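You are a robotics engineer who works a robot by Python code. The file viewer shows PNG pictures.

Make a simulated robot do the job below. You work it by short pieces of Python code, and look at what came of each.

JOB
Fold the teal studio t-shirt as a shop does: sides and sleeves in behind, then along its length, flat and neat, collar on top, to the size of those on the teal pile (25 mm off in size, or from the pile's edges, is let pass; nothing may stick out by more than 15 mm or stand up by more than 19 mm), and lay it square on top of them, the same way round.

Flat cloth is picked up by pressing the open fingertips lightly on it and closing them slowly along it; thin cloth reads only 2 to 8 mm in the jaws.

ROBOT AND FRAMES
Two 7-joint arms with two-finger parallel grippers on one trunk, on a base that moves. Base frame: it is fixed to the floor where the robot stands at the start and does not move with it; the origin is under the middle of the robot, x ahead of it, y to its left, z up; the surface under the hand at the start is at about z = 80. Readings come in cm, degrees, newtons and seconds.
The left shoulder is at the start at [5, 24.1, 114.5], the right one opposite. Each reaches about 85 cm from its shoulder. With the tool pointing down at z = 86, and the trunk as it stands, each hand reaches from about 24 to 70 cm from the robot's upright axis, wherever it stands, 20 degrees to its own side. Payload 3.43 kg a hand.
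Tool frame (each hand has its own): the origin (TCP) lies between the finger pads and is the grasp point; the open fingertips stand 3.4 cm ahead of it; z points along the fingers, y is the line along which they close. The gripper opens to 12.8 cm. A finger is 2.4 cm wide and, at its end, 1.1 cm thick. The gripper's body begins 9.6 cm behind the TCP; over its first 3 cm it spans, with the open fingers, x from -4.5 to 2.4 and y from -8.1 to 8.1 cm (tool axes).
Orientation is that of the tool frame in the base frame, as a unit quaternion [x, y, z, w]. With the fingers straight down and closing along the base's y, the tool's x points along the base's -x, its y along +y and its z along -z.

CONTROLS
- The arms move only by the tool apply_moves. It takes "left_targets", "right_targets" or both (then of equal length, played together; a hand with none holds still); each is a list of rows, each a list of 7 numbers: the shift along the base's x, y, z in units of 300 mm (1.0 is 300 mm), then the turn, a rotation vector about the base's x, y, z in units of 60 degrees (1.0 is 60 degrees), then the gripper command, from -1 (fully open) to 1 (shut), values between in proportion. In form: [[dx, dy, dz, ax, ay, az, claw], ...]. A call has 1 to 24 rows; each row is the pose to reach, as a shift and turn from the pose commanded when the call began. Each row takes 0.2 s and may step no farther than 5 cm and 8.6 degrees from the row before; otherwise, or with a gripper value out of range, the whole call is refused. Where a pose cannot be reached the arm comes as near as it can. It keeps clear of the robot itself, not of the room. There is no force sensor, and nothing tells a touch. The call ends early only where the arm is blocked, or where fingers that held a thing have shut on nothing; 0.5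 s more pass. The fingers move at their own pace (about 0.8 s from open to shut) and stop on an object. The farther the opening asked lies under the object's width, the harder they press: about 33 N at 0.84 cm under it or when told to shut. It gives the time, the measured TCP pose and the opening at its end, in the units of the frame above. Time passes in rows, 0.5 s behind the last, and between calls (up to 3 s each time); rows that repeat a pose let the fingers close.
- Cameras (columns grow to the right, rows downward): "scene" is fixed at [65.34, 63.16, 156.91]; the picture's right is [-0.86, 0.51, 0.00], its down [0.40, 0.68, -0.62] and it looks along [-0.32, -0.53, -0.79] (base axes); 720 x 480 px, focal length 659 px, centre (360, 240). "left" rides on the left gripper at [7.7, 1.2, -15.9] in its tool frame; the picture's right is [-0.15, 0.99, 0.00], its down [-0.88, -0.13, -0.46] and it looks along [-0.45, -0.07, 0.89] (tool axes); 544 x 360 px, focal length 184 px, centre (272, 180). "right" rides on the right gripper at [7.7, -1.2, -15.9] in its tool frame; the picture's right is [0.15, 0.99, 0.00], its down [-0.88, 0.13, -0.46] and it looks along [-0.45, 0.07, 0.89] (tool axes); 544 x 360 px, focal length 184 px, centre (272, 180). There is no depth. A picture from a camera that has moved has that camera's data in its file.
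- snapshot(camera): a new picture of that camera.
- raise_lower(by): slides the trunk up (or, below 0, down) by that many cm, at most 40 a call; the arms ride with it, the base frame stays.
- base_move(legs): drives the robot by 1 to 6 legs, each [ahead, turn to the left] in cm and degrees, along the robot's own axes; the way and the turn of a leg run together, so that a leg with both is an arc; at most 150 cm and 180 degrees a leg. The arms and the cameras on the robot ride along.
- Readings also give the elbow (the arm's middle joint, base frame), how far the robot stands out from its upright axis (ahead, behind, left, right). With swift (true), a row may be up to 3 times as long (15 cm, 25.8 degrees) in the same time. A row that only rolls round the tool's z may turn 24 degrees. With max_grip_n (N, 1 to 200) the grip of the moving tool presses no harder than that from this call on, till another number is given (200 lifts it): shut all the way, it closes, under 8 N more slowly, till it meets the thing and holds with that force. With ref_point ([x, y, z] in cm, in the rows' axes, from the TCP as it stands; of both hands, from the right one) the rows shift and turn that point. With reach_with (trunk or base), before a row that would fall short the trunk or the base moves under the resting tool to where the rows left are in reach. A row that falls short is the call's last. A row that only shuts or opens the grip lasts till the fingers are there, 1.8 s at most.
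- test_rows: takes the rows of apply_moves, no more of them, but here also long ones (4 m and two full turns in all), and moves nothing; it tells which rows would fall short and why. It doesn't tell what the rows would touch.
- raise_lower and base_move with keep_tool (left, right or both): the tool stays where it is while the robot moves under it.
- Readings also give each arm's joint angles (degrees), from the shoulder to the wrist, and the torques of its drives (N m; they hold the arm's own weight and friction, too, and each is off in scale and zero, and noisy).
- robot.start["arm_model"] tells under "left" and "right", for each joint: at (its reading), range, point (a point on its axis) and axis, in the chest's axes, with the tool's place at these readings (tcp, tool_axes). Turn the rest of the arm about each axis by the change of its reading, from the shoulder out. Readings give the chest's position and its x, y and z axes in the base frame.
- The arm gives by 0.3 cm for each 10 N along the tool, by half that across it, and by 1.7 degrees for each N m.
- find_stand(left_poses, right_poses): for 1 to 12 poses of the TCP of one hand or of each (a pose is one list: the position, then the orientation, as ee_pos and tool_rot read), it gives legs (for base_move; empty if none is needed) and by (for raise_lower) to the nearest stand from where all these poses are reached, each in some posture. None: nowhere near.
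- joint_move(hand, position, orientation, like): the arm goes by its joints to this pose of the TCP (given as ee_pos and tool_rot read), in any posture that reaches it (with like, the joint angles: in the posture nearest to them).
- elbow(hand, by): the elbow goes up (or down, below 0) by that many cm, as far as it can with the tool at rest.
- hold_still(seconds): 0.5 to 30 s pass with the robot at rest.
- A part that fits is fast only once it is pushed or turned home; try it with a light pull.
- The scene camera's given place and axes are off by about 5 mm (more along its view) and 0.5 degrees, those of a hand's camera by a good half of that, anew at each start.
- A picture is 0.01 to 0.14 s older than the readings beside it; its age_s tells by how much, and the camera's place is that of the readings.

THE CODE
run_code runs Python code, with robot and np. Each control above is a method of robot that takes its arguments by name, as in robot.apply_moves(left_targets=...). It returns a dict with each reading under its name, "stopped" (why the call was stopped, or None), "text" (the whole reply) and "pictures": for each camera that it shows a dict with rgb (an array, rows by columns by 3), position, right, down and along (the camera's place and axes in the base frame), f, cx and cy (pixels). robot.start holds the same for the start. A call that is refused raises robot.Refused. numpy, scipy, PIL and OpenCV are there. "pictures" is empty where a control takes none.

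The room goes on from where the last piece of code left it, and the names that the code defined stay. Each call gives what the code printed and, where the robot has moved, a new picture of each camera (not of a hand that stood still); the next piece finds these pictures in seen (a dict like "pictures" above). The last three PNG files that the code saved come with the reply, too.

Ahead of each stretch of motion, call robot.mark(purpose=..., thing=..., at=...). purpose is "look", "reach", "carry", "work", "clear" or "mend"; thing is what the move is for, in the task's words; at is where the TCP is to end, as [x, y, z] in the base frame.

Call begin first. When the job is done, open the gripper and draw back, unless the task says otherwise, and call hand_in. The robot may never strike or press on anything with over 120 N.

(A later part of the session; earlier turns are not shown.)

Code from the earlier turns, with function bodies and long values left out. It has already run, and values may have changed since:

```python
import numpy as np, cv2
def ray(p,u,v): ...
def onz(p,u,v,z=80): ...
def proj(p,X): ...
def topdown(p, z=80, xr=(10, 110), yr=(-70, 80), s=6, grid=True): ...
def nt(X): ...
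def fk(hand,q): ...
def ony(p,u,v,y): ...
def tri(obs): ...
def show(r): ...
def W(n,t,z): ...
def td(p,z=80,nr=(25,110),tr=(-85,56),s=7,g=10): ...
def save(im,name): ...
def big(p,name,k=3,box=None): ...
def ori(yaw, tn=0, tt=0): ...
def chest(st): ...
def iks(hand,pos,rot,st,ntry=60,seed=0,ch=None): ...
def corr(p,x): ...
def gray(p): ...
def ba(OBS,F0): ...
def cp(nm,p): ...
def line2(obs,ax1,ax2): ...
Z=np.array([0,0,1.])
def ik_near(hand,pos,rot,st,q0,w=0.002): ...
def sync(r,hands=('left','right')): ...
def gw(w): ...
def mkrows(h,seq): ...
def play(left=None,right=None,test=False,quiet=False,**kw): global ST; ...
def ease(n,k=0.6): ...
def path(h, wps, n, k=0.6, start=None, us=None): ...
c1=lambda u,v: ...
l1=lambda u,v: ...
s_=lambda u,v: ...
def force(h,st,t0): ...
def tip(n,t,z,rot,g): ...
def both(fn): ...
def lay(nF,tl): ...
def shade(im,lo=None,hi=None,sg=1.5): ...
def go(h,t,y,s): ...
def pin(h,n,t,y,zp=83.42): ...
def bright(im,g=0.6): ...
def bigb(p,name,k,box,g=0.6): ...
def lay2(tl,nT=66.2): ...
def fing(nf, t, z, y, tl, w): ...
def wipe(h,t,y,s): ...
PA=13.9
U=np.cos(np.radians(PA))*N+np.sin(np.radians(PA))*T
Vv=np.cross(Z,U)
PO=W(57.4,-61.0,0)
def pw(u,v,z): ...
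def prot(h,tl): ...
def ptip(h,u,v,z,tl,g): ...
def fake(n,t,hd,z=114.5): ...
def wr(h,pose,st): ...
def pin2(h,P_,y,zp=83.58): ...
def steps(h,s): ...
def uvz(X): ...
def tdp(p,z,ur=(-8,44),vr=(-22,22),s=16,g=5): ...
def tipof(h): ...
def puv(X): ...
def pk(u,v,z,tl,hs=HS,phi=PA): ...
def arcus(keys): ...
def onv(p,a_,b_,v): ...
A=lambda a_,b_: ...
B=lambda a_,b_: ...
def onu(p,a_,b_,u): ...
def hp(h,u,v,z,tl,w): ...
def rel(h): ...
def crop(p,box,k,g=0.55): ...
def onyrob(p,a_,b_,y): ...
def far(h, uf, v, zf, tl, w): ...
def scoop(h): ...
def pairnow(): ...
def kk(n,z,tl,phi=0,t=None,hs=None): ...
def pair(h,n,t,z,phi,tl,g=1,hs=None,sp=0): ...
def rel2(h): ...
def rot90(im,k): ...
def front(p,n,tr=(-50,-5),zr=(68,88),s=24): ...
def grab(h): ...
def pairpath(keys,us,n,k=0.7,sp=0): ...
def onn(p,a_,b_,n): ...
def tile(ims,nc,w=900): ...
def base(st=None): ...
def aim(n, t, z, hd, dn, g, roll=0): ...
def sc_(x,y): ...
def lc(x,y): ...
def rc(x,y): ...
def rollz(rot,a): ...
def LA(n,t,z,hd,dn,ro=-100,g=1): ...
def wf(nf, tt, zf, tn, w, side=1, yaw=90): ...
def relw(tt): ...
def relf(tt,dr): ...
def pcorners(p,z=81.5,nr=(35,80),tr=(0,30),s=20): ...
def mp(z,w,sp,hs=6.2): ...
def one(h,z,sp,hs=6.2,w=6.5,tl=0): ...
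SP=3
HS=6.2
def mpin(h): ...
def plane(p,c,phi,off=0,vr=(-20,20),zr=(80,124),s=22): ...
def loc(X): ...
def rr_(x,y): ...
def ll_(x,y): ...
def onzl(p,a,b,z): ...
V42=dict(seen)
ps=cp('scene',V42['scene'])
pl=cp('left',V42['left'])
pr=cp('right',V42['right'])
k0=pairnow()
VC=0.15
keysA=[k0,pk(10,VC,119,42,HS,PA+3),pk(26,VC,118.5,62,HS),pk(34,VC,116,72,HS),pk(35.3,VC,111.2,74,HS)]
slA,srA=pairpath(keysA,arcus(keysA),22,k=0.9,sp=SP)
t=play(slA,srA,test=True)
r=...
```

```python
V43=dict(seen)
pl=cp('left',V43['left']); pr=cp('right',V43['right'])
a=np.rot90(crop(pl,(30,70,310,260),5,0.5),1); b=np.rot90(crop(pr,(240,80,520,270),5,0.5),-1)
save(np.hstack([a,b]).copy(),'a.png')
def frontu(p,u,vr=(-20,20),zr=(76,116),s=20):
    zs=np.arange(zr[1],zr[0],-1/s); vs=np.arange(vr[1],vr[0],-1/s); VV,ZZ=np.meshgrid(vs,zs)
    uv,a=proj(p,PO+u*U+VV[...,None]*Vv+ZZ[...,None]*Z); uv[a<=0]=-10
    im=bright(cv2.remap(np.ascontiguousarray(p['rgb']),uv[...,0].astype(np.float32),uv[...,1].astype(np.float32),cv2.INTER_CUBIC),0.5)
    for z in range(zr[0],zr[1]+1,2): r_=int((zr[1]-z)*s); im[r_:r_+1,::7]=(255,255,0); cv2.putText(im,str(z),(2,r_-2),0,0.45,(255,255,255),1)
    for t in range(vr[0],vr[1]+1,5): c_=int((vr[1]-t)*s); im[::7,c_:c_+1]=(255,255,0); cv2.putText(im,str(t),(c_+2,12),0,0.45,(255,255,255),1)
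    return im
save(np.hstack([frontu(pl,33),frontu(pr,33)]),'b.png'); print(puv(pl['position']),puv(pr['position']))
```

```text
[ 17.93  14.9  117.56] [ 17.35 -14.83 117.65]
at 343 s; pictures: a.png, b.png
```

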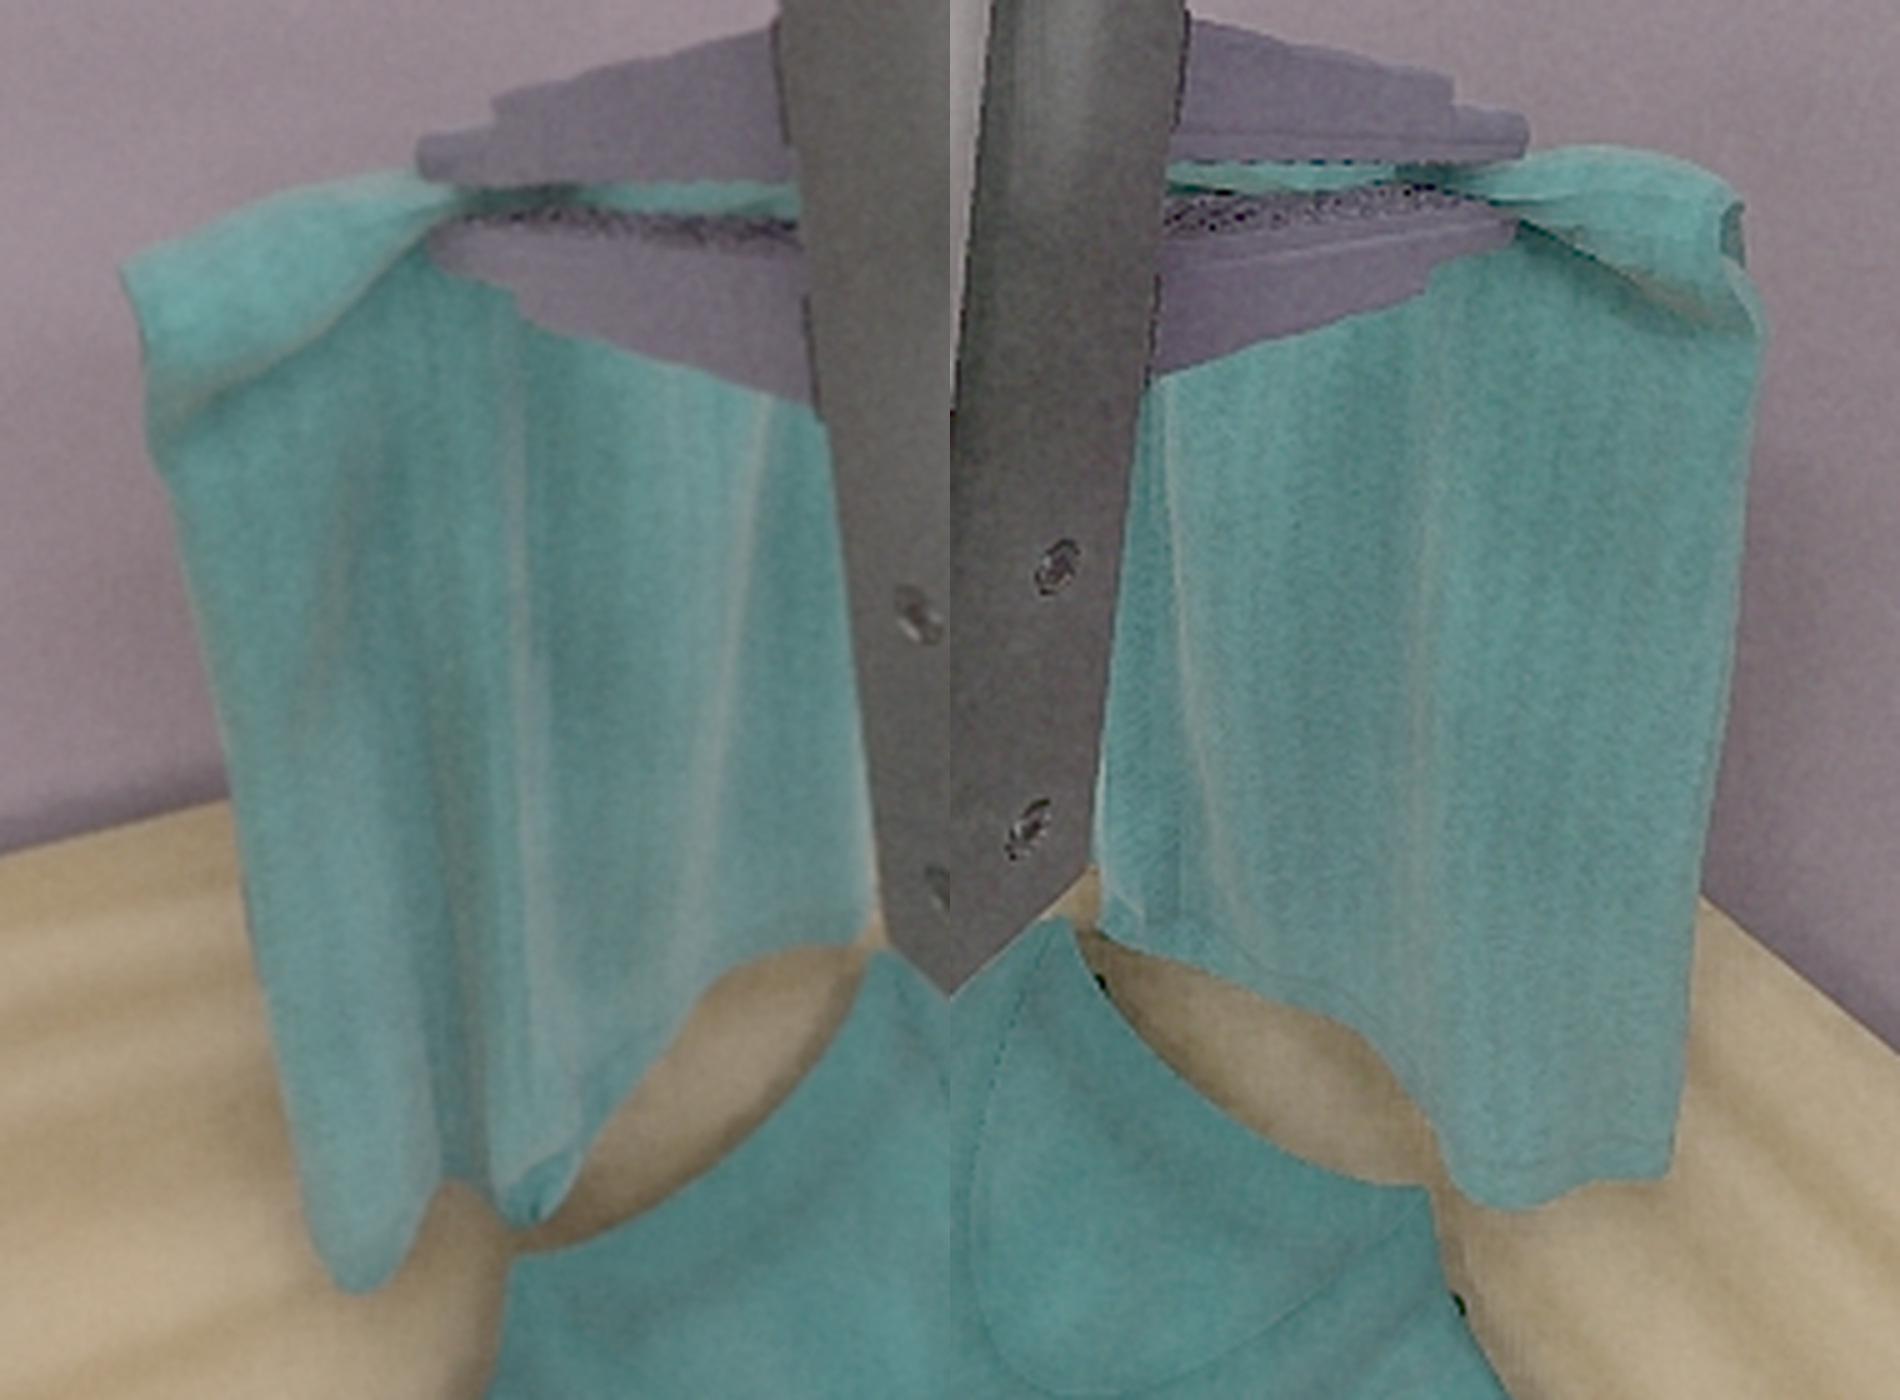

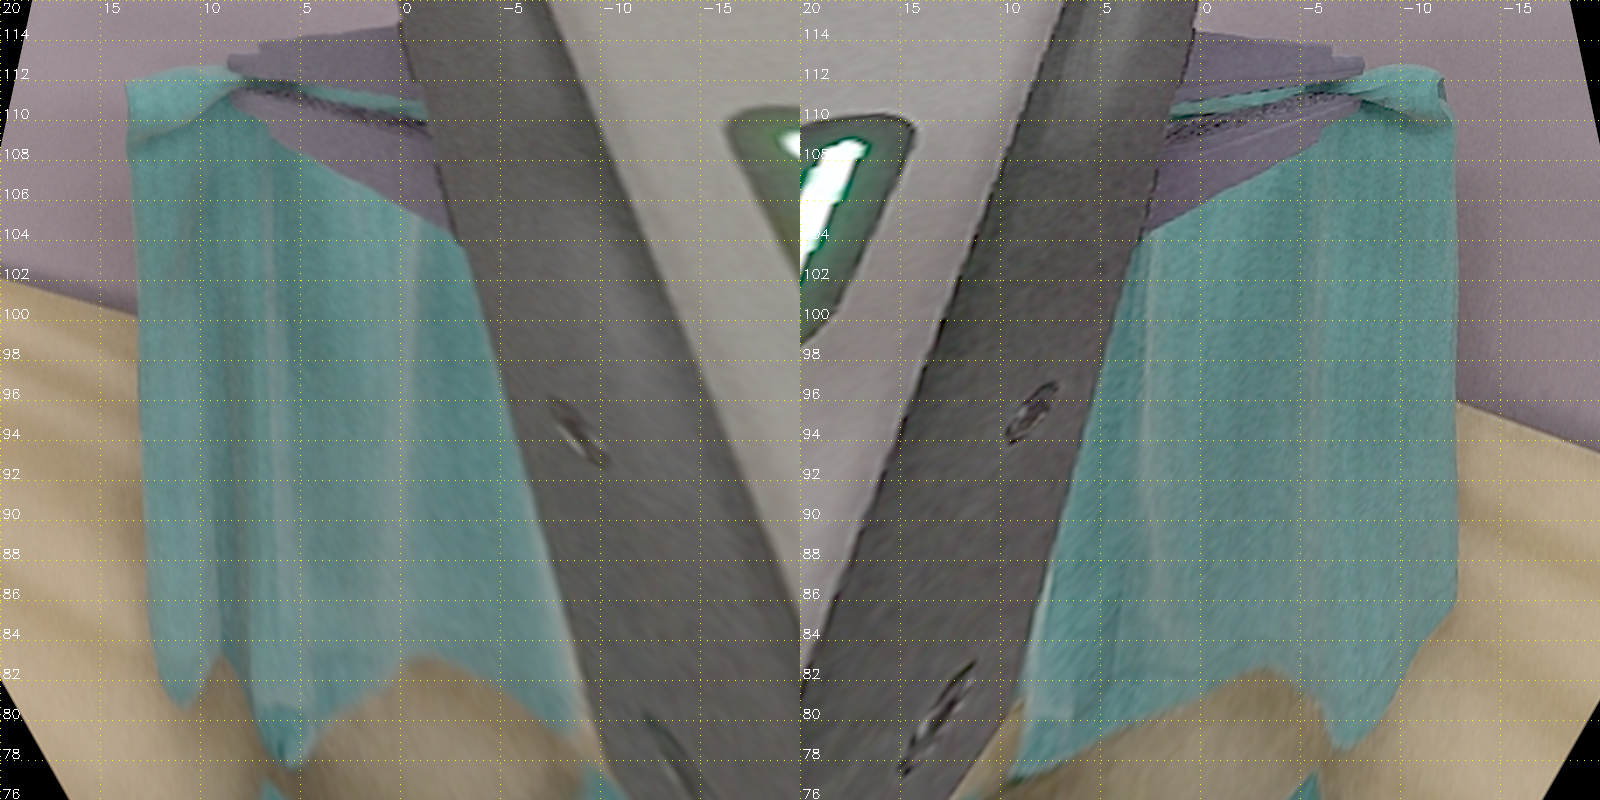

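```python
keysB=[pairnow()]+[pk(u_,VC,z_,tl_,HS) for u_,z_,tl_ in [(29,110.7,73),(23,108.3,71),(17,103.9,69),(11.5,98.8,67),(6.5,93.6,65),(2.8,89.3,63),(0.5,87.2,62),(-1.7,86.3,62)]]
slB,srB=pairpath(keysB,arcus(keysB),24,k=0.6,sp=SP)
print(steps('left',slB),steps('right',srB)); t=play(slB,srB,test=True)
if 'every row' in t:
    robot.mark(purpose='carry',thing='teal studio t-shirt onto the teal pile',at=slB[-1][0].tolist())
    r=play(slB,srB)
```

```text
(np.float64(2.54), np.float64(0.7)) (np.float64(2.54), np.float64(0.7))
every row is in reach
left err 0.08 0.3
right err 0.07 0.2
stopped None
t 348.7
robot x, y, heading [29.71, -47.4, 22.7]
stands out [51.0, 28.0, 30.0, 54.0]
chest position [29.71, -47.0, 114.57]
left nt [ 51.3 -55.7  87.9] w 0.7 elbow [ 43.1 -38.8 116.7] q [96.2, -9.2, -125.5, 113.1, 41.0, -104.0, 56.0]
right nt [ 54.4 -68.1  87.9] w 0.74 elbow [  30.6 -102.8  107.7] q [72.6, 50.8, -108.4, 132.5, -6.2, -64.2, 5.2]
at 349 s; pictures: scene, right, left
```

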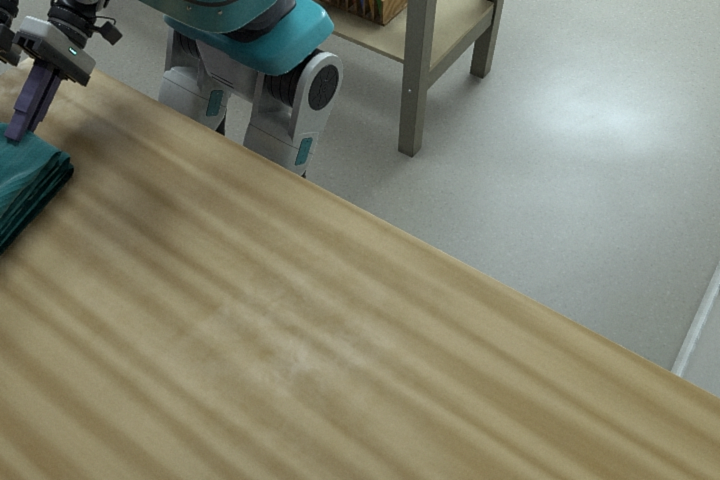

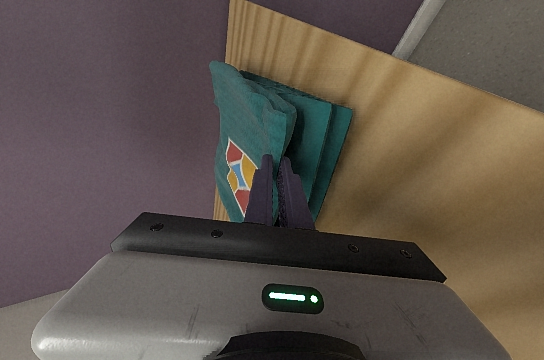

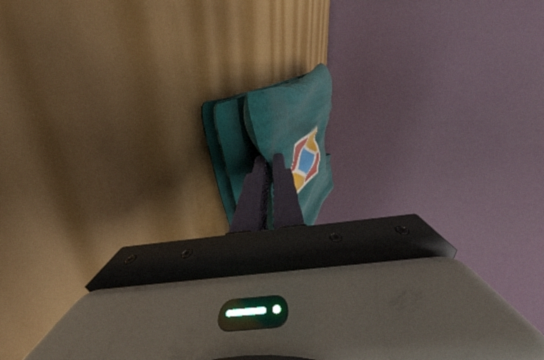

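```python
V44=dict(seen)
ps=cp('scene',V44['scene']); pl=cp('left',V44['left']); pr=cp('right',V44['right'])
a=np.rot90(crop(pl,(190,50,350,230),6,0.5),1); b=np.rot90(crop(pr,(200,50,360,230),6,0.5),-1)
save(a.copy(),'a.png'); save(b.copy(),'b.png')
save(np.hstack([tdp(p,85.5,(-12,44),(-20,20),14) for p in (ps,pl,pr)]),'c.png'); print(puv(pl['position']),puv(pr['position']))
```

```text
[-17.37  14.97  96.1 ] [-17.87 -14.81  96.39]
at 349 s; pictures: a.png, b.png, c.png
```

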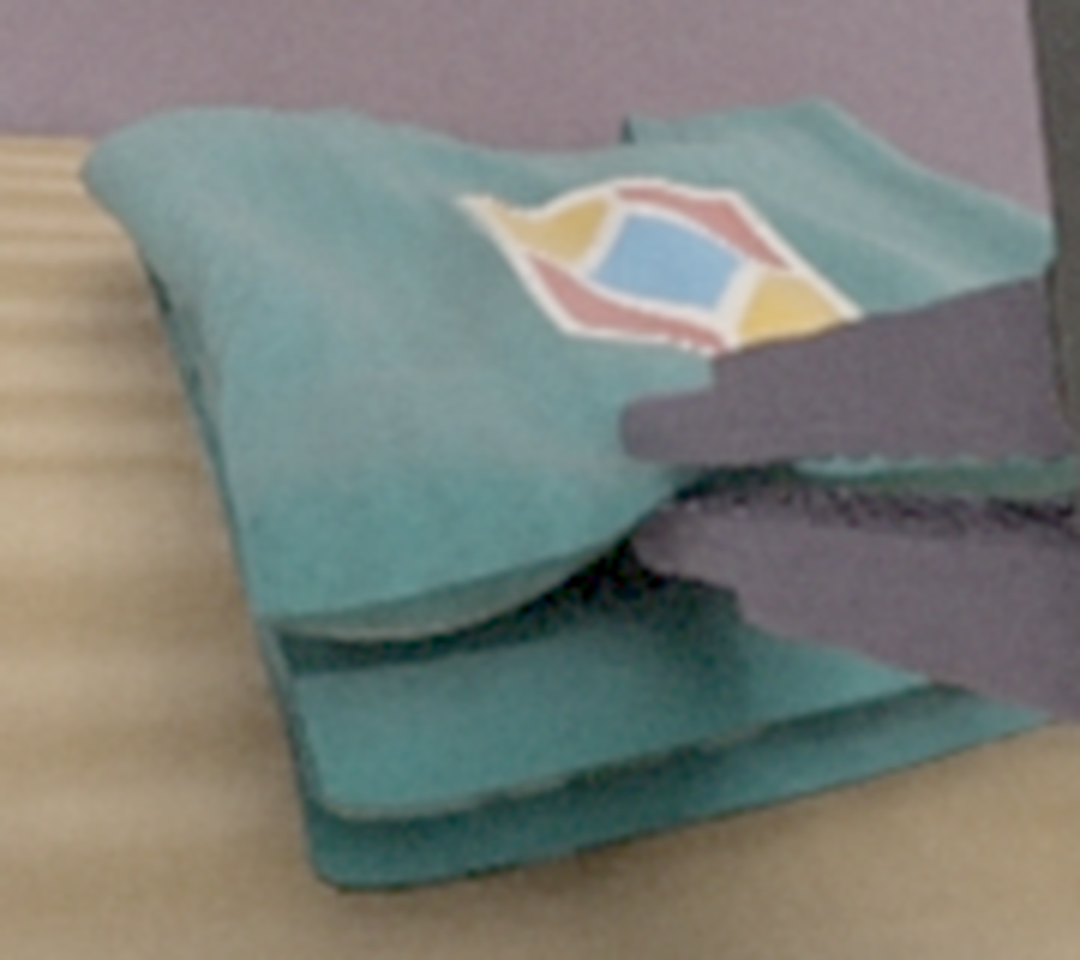

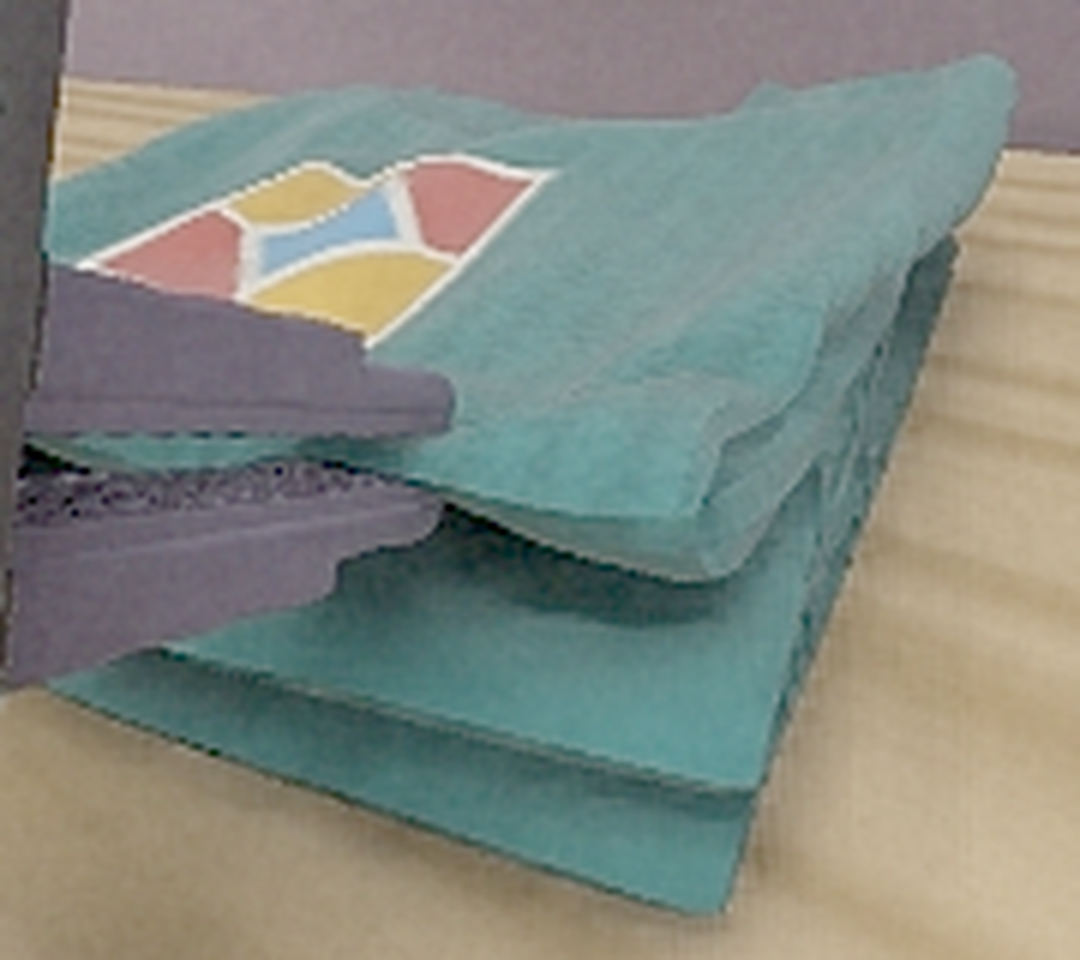

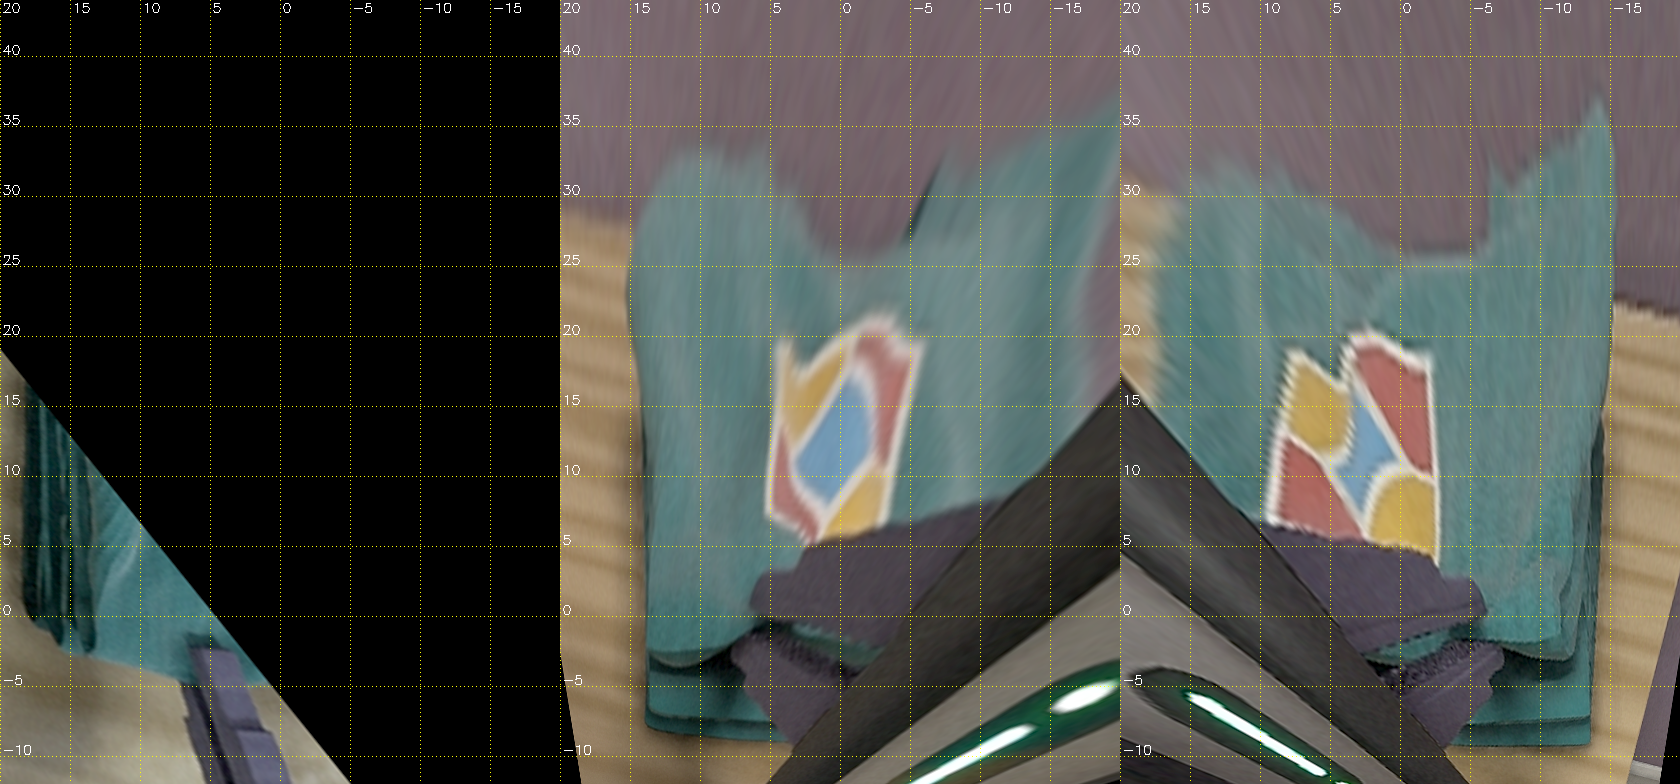

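```python
def L_(x,y): return (190+(959-y)/6,50+x/6)
def R_(x,y): return (200+y/6,50+(1079-x)/6)
for nm,a_,b_ in [('R shoulder top',(815,100),(990,58)),('R collar tip',(630,120),(765,88)),('L hump',(200,108),(350,90)),('print far L',(462,198),(320,163)),('print far R',(735,197),(555,172)),('print near L',(568,330),(80,268)),('print far mid',(610,188),(400,172))]:
    X,e=tri([(pl,*L_(*a_)),(pr,*R_(*b_))]); print(nm,puv(X),e)
X,e=tri([(pl,*L_(255,620)),(ps,66,153)]); print('L fold corner',puv(X),e)
print('pile top corner L',[puv(onz(pl,*L_(330,812),z)) for z in (83,83.5,84)],'R',[puv(onz(pr,*R_(755,790),z)) for z in (83,83.5,84)])
print('pile low corner L',[puv(onz(pl,*L_(325,885),z)) for z in (80.5,81.5)],'R',[puv(onz(pr,*R_(722,912),z)) for z in (80.5,81.5)])
print('R fold corner',[puv(onz(pr,*R_(700,515),z)) for z in (85,86,87)],[puv(onz(pr,*R_(720,578),z)) for z in (84,85)])
print('L edge max',[puv(onz(pl,*L_(82,178),z)) for z in (84,85,86)],'R edge max',[puv(onz(pr,*R_(1015,90),z)) for z in (85,86,87)])
save(crop(ps,(0,100,130,270),7,0.4),'a.png')
```

```text
R shoulder top [ 27.25 -14.36  87.34] [array([-0.6, -0. ]), array([-0.8, -0.1])]
R collar tip [30.72 -6.67 85.61] [array([-0.6,  0. ]), array([-0.7, -0.1])]
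L hump [28.55 11.2  86.23] [array([-1.3,  0.2]), array([-1.,  0.])]
print far L [15.65  5.46 86.49] [array([-0.9,  0.1]), array([-0.8, -0. ])]
print far R [14.75 -3.45 86.63] [array([-0.4,  0. ]), array([-0.5, -0. ])]
print near L [ 3.93  6.55 86.84] [array([-1.5,  0.2]), array([-1.2, -0.1])]
print far mid [13.89  1.4  87.  ] [array([-1.9,  0.2]), array([-1.8, -0. ])]
L fold corner [-2.69 14.21 85.44] [array([-4., -4.]), array([-3.1, -1.1])]
pile top corner L [array([-4.06, 13.28, 83.  ]), array([-4.57, 13.35, 83.5 ]), array([-5.08, 13.41, 84.  ])] R [array([ -4.63, -13.21,  83.  ]), array([ -5.13, -13.27,  83.5 ]), array([ -5.62, -13.33,  84.  ])]
pile low corner L [array([-3.13, 13.35, 80.5 ]), array([-4.05, 13.45, 81.5 ])] R [array([ -4.97, -12.95,  80.5 ]), array([ -5.78, -13.06,  81.5 ])]
R fold corner [array([ -0.47, -11.35,  85.  ]), array([ -2.  , -11.65,  86.  ]), array([ -3.53, -11.96,  87.  ])] [array([ -0.85, -11.83,  84.  ]), array([ -2.23, -12.07,  85.  ])]
L edge max [array([28.7 , 15.24, 84.  ]), array([24.89, 15.22, 85.  ]), array([21.08, 15.2 , 86.  ])] R edge max [array([ 32.13, -15.29,  85.  ]), array([ 27.74, -15.25,  86.  ]), array([ 23.35, -15.21,  87.  ])]
at 349 s; pictures: a.png
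```

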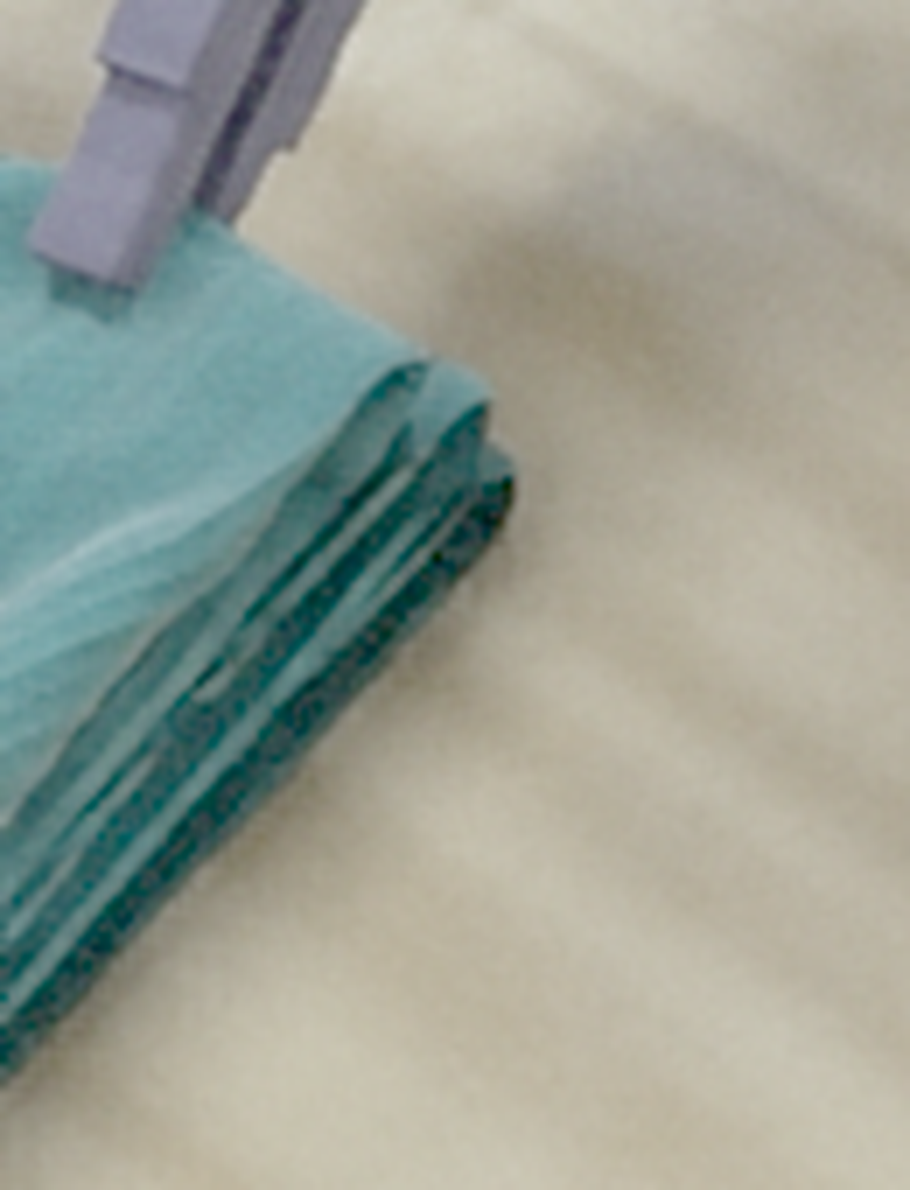

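```python
def pp(h,u,v,z,tl,w,hs=HS,sp=SP,lowfix=True):
    k_=pk(u,v,z,tl,hs); d=max(w-0.7,0)/2 if lowfix else 0
    k2=pk(u+d*np.cos(np.radians(tl)),v,z+d*np.sin(np.radians(tl)),tl,hs)
    return pair(h,*k2[:5],g=gw(w) if w>0 else 1,hs=hs,sp=sp)
def relq(h):
    s=[pp(h,-1.9,-0.15,86.2,62,0),pp(h,-2.1,-0.45,86.1,62,0),pp(h,-2.1,-0.45,86.15,62,2.0),pp(h,-2.1,-0.45,86.15,62,3.4),pp(h,-2.6,-0.45,86.15,61,4),pp(h,-4.2,-0.45,86.1,59,4),pp(h,-6.2,-0.45,86.2,56,4),pp(h,-7.5,-0.45,87.5,52,4)]
    s+=path(h,[pp(h,-5,0,93,44,4,lowfix=False),pp(h,10,0,99,35,6,6.6,lowfix=False),pp(h,24,0,99,35,9,7,lowfix=False)],16,start=s[-1],k=0.5)
    return s
sl,sr=relq('left'),relq('right')
print(steps('left',sl),steps('right',sr)); t=play(sl,sr,test=True)
if 'every row' in t:
    robot.mark(purpose='clear',thing='teal studio t-shirt',at=sl[7][0].tolist())
    r=play(sl,sr)
```

```text
(np.float64(3.16), np.float64(4.0)) (np.float64(3.17), np.float64(4.0))
every row is in reach
left err 0.08 0.2
right err 0.02 0.1
stopped None
t 357.5
robot x, y, heading [29.71, -47.4, 22.7]
stands out [80.0, 28.0, 34.0, 33.0]
chest position [29.71, -47.01, 114.58]
left nt [ 77.2 -48.7 101.8] w 9.0 elbow [ 43.3 -28.8 121.2] q [103.1, 9.8, -101.3, 60.1, 74.4, -72.1, -21.0]
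right nt [ 80.5 -62.7 101.8] w 9.08 elbow [ 42.1 -82.7 118.3] q [96.9, 7.9, -90.6, 44.7, 84.1, -61.4, -67.6]
at 357 s; pictures: scene, right, left
```

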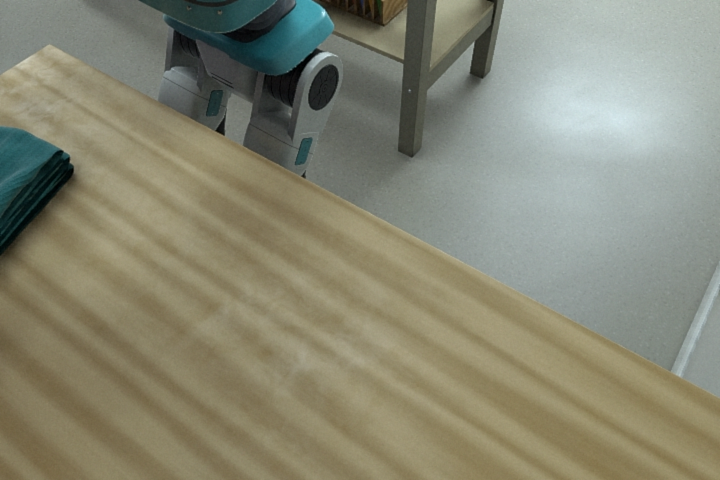

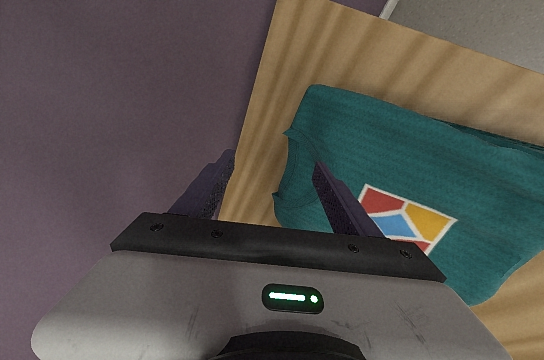

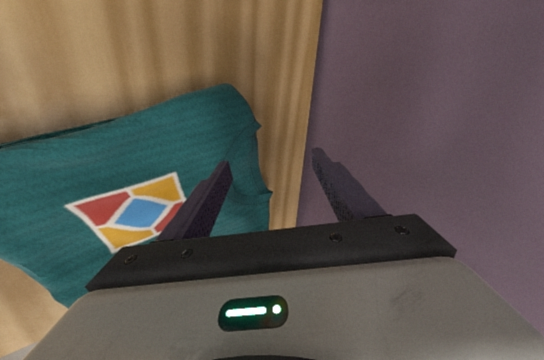

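```python
V45=dict(seen)
ps=cp('scene',V45['scene']); pl=cp('left',V45['left']); pr=cp('right',V45['right'])
save(np.hstack([tdp(p,86.0,(-10,36),(-20,20),22) for p in (pl,pr)]),'a.png'); print(puv(pl['position']),puv(pr['position']))
save(crop(ps,(0,100,130,270),7,0.4),'b.png')
```

```text
[ 14.56  15.55 115.  ] [ 14.14 -15.78 115.36]
at 357 s; pictures: a.png, b.png
```

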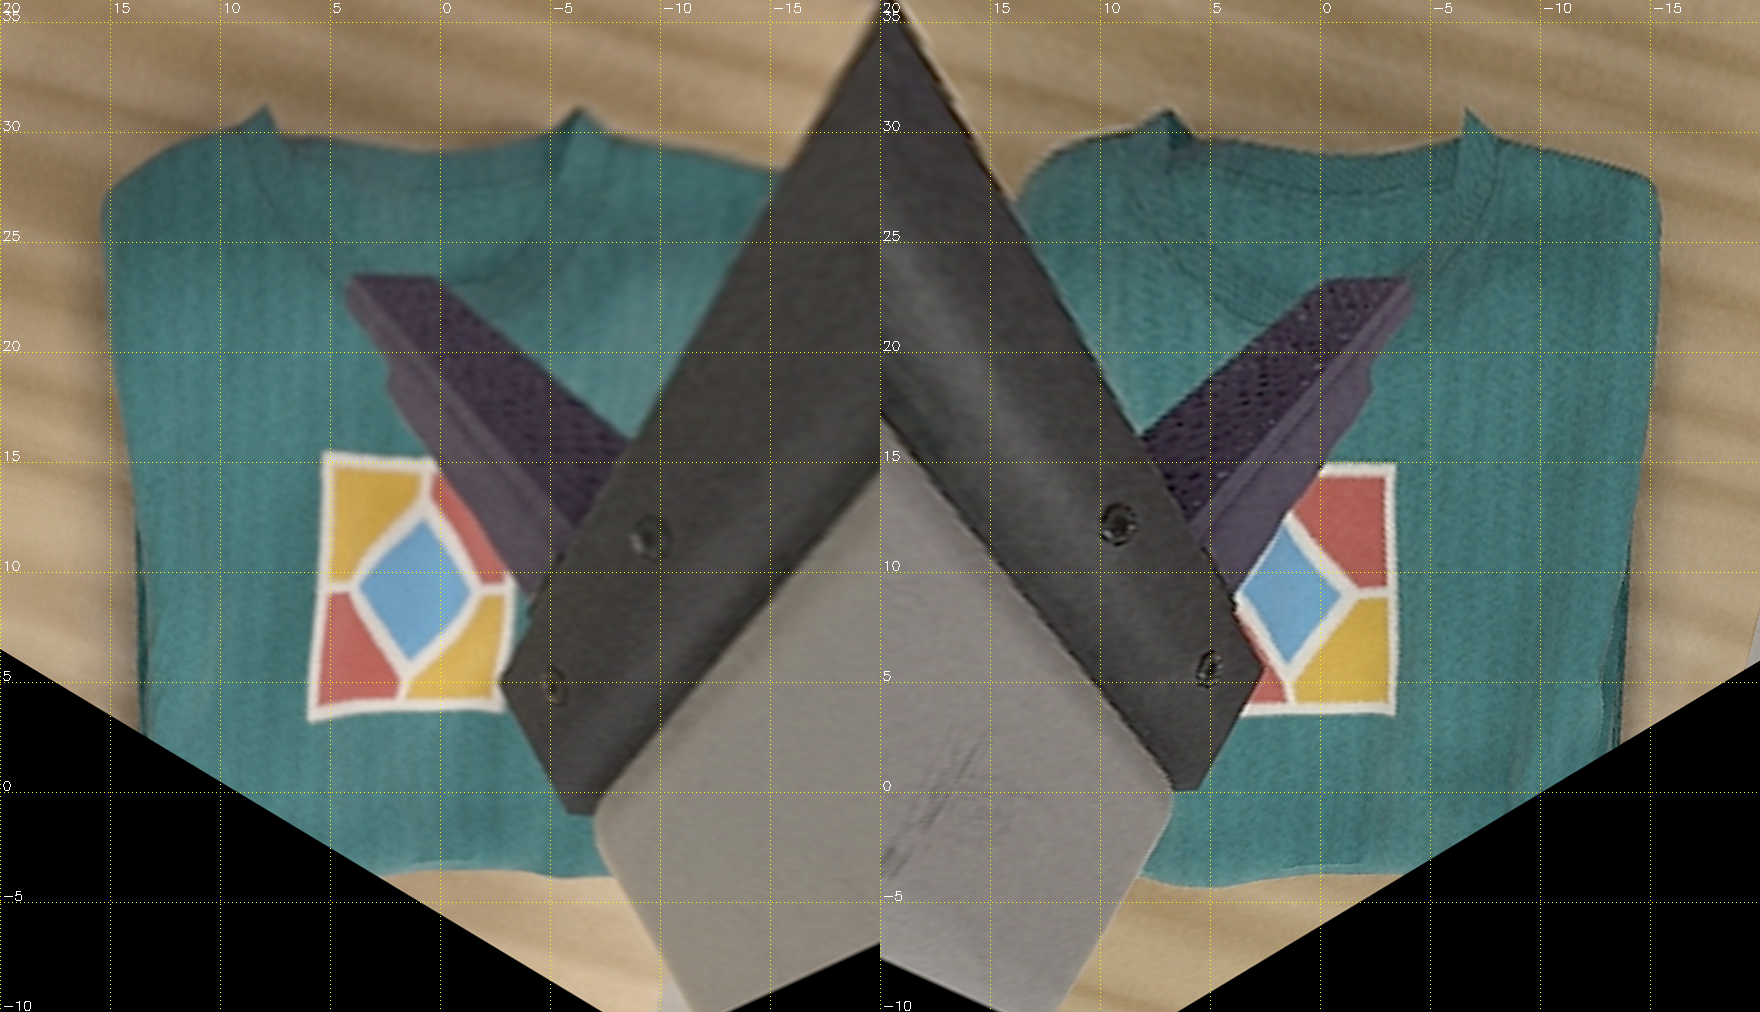

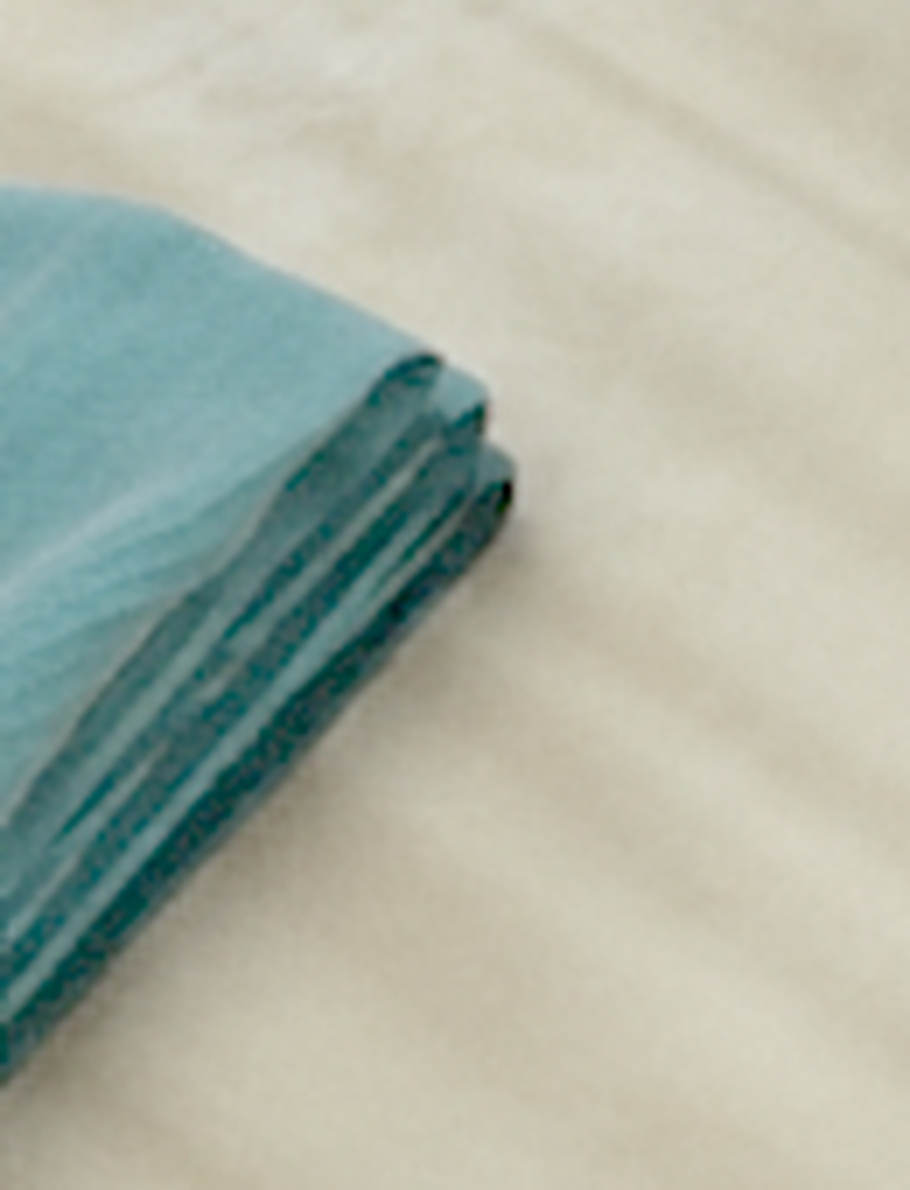

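```python
def sd(h,u,vf,zl,tl=45,w=0.3):
    # inner flank of the finger at |v|=vf, lowest fingertip edge at zl
    s=1 if h=='left' else -1; d=(1.1+w/2)*np.sin(np.radians(tl))
    return hp(h,u,s*(vf+1.2),zl+d,tl,w)
sl=path('left',[sd('left',24.5,16.5,93,41,2),sd('left',24.5,17.6,84.2)],12,k=0.8)
sr=path('right',[sd('right',24.5,16.5,93,43,2),sd('right',24.5,17.6,84.4)],12,k=0.8)
print(steps('left',sl),steps('right',sr)); t=play(sl+[sd('left',24.5,12.2,84.5)],sr+[sd('right',24.5,12.2,84.5)],test=True)
if 'every row' in t:
    robot.mark(purpose='reach',thing='shoulders of the teal studio t-shirt',at=sl[-1][0].tolist())
    r=play(sl,sr)
```

```text
(np.float64(2.43), np.float64(1.5)) (np.float64(2.4), np.float64(1.9))
every row is in reach
left err 0.06 0.0
right err 0.08 0.4
stopped None
t 360.4
robot x, y, heading [29.71, -47.4, 22.7]
stands out [80.0, 28.0, 44.0, 40.0]
chest position [29.71, -47.02, 114.27]
left nt [ 74.4 -37.5  87.5] w 0.24 elbow [ 41.6 -19.  115.3] q [93.8, 28.3, -114.3, 85.9, 45.6, -61.7, 3.9]
right nt [ 83.4 -74.   87.6] w 0.28 elbow [ 40.4 -90.  110.3] q [82.8, 21.8, -96.6, 51.3, 73.8, -36.0, -66.1]
at 360 s; pictures: scene, right, left
```

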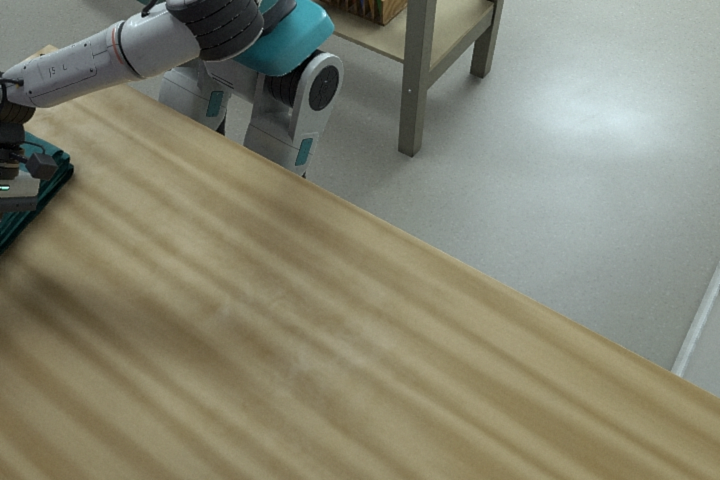

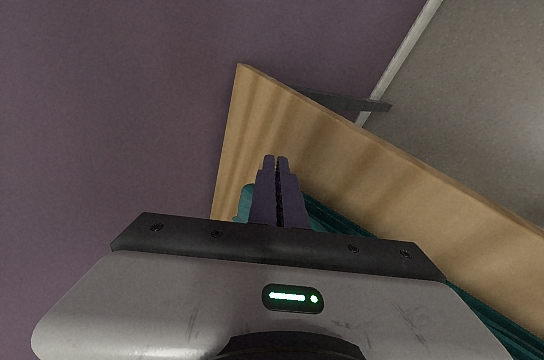

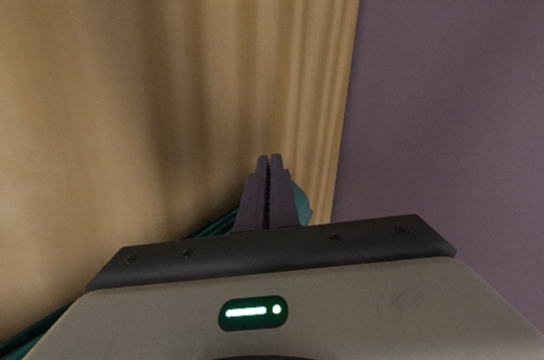

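```python
def nudge(h,z0):
    s=[sd(h,24.5,v_,z_) for v_,z_ in [(16.8,z0),(15.7,z0),(14.7,84.4),(13.8,84.5),(13.0,84.55),(12.4,84.55),(12.2,84.55),(12.6,84.6),(13.8,84.7),(15.2,85.2),(16.2,87)]]
    s+=path(h,[sd(h,24,15,93,41,2),pp(h,24,0,99,35,11,7,lowfix=False)],11,start=s[-1],k=0.6)
    return s
sl,sr=nudge('left',84.1),nudge('right',84.4)
print(steps('left',sl),steps('right',sr)); t=play(sl,sr,test=True)
if 'every row' in t:
    robot.mark(purpose='work',thing='shoulders of the teal studio t-shirt',at=sl[6][0].tolist())
    r=play(sl,sr)
    S={c:cp(c,robot.snapshot(camera=c)['pictures'][c]) for c in ('scene','left','right')}
    save(np.hstack([tdp(S[c],86.0,(-10,36),(-20,20),22) for c in ('left','right')]),'a.png')
```

```text
(np.float64(2.06), np.float64(1.4)) (np.float64(2.06), np.float64(1.4))
every row is in reach
left err 0.1 0.2
right err 0.02 0.4
stopped None
t 365.4
robot x, y, heading [29.71, -47.4, 22.7]
stands out [81.0, 28.0, 34.0, 33.0]
chest position [29.71, -47.02, 114.59]
left nt [ 77.1 -48.8 101.7] w 11.02 elbow [ 43.3 -28.6 121. ] q [102.6, 10.2, -100.5, 60.9, 73.1, -72.3, -20.6]
right nt [ 80.5 -62.7 101.8] w 11.0 elbow [ 42.1 -82.8 118.1] q [96.5, 8.1, -89.8, 45.2, 83.1, -61.5, -67.0]
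at 365 s; pictures: scene, right, left, a.png
```

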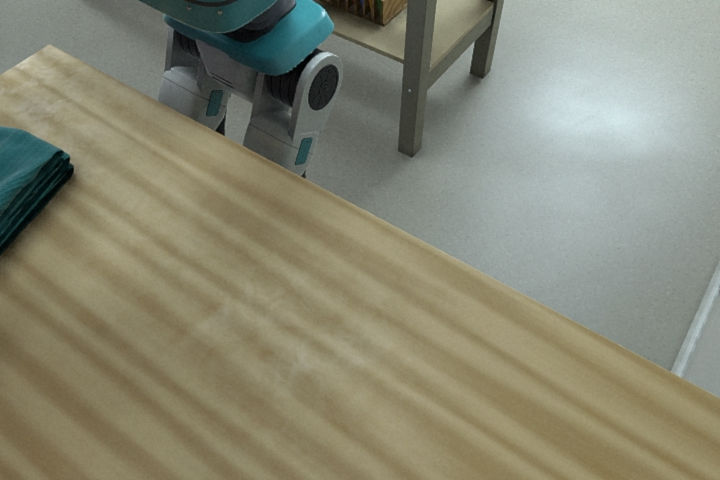

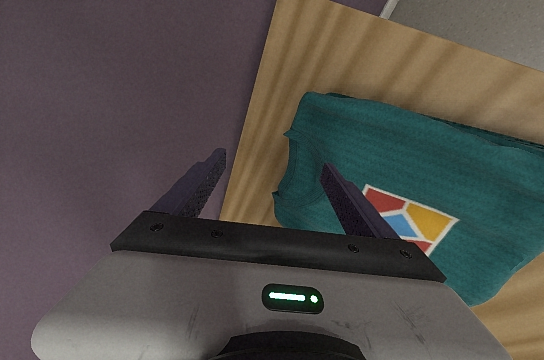

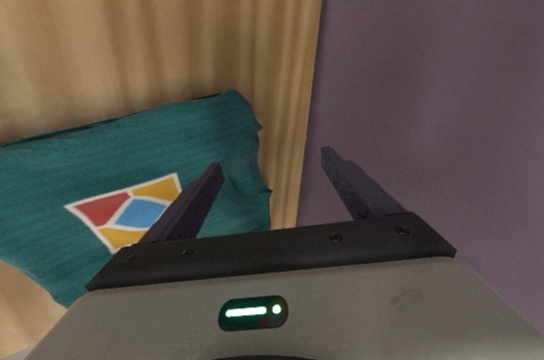

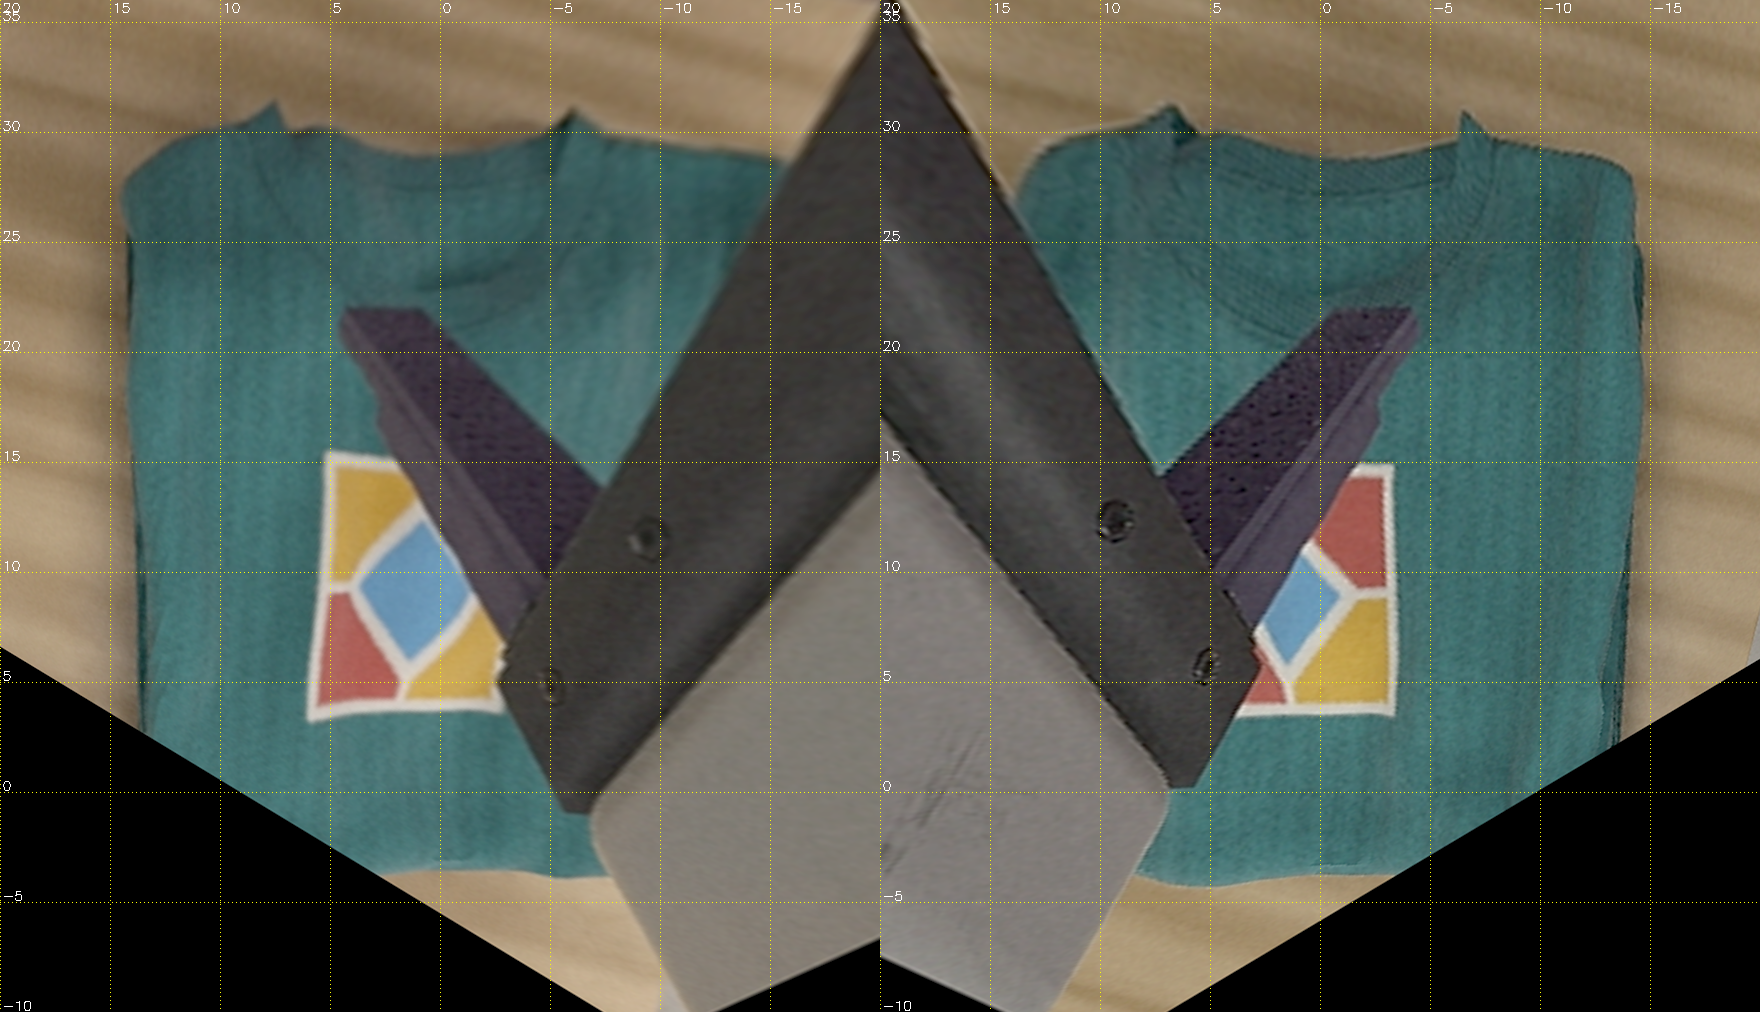

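```python
V46=dict(seen)
ps=cp('scene',V46['scene']); pl=cp('left',V46['left']); pr=cp('right',V46['right'])
save(np.rot90(crop(pl,(0,70,300,320),4,0.42),1).copy(),'a.png'); save(np.rot90(crop(pr,(244,70,544,320),4,0.42),-1).copy(),'b.png')
```

```text
at 365 s; pictures: a.png, b.png
```

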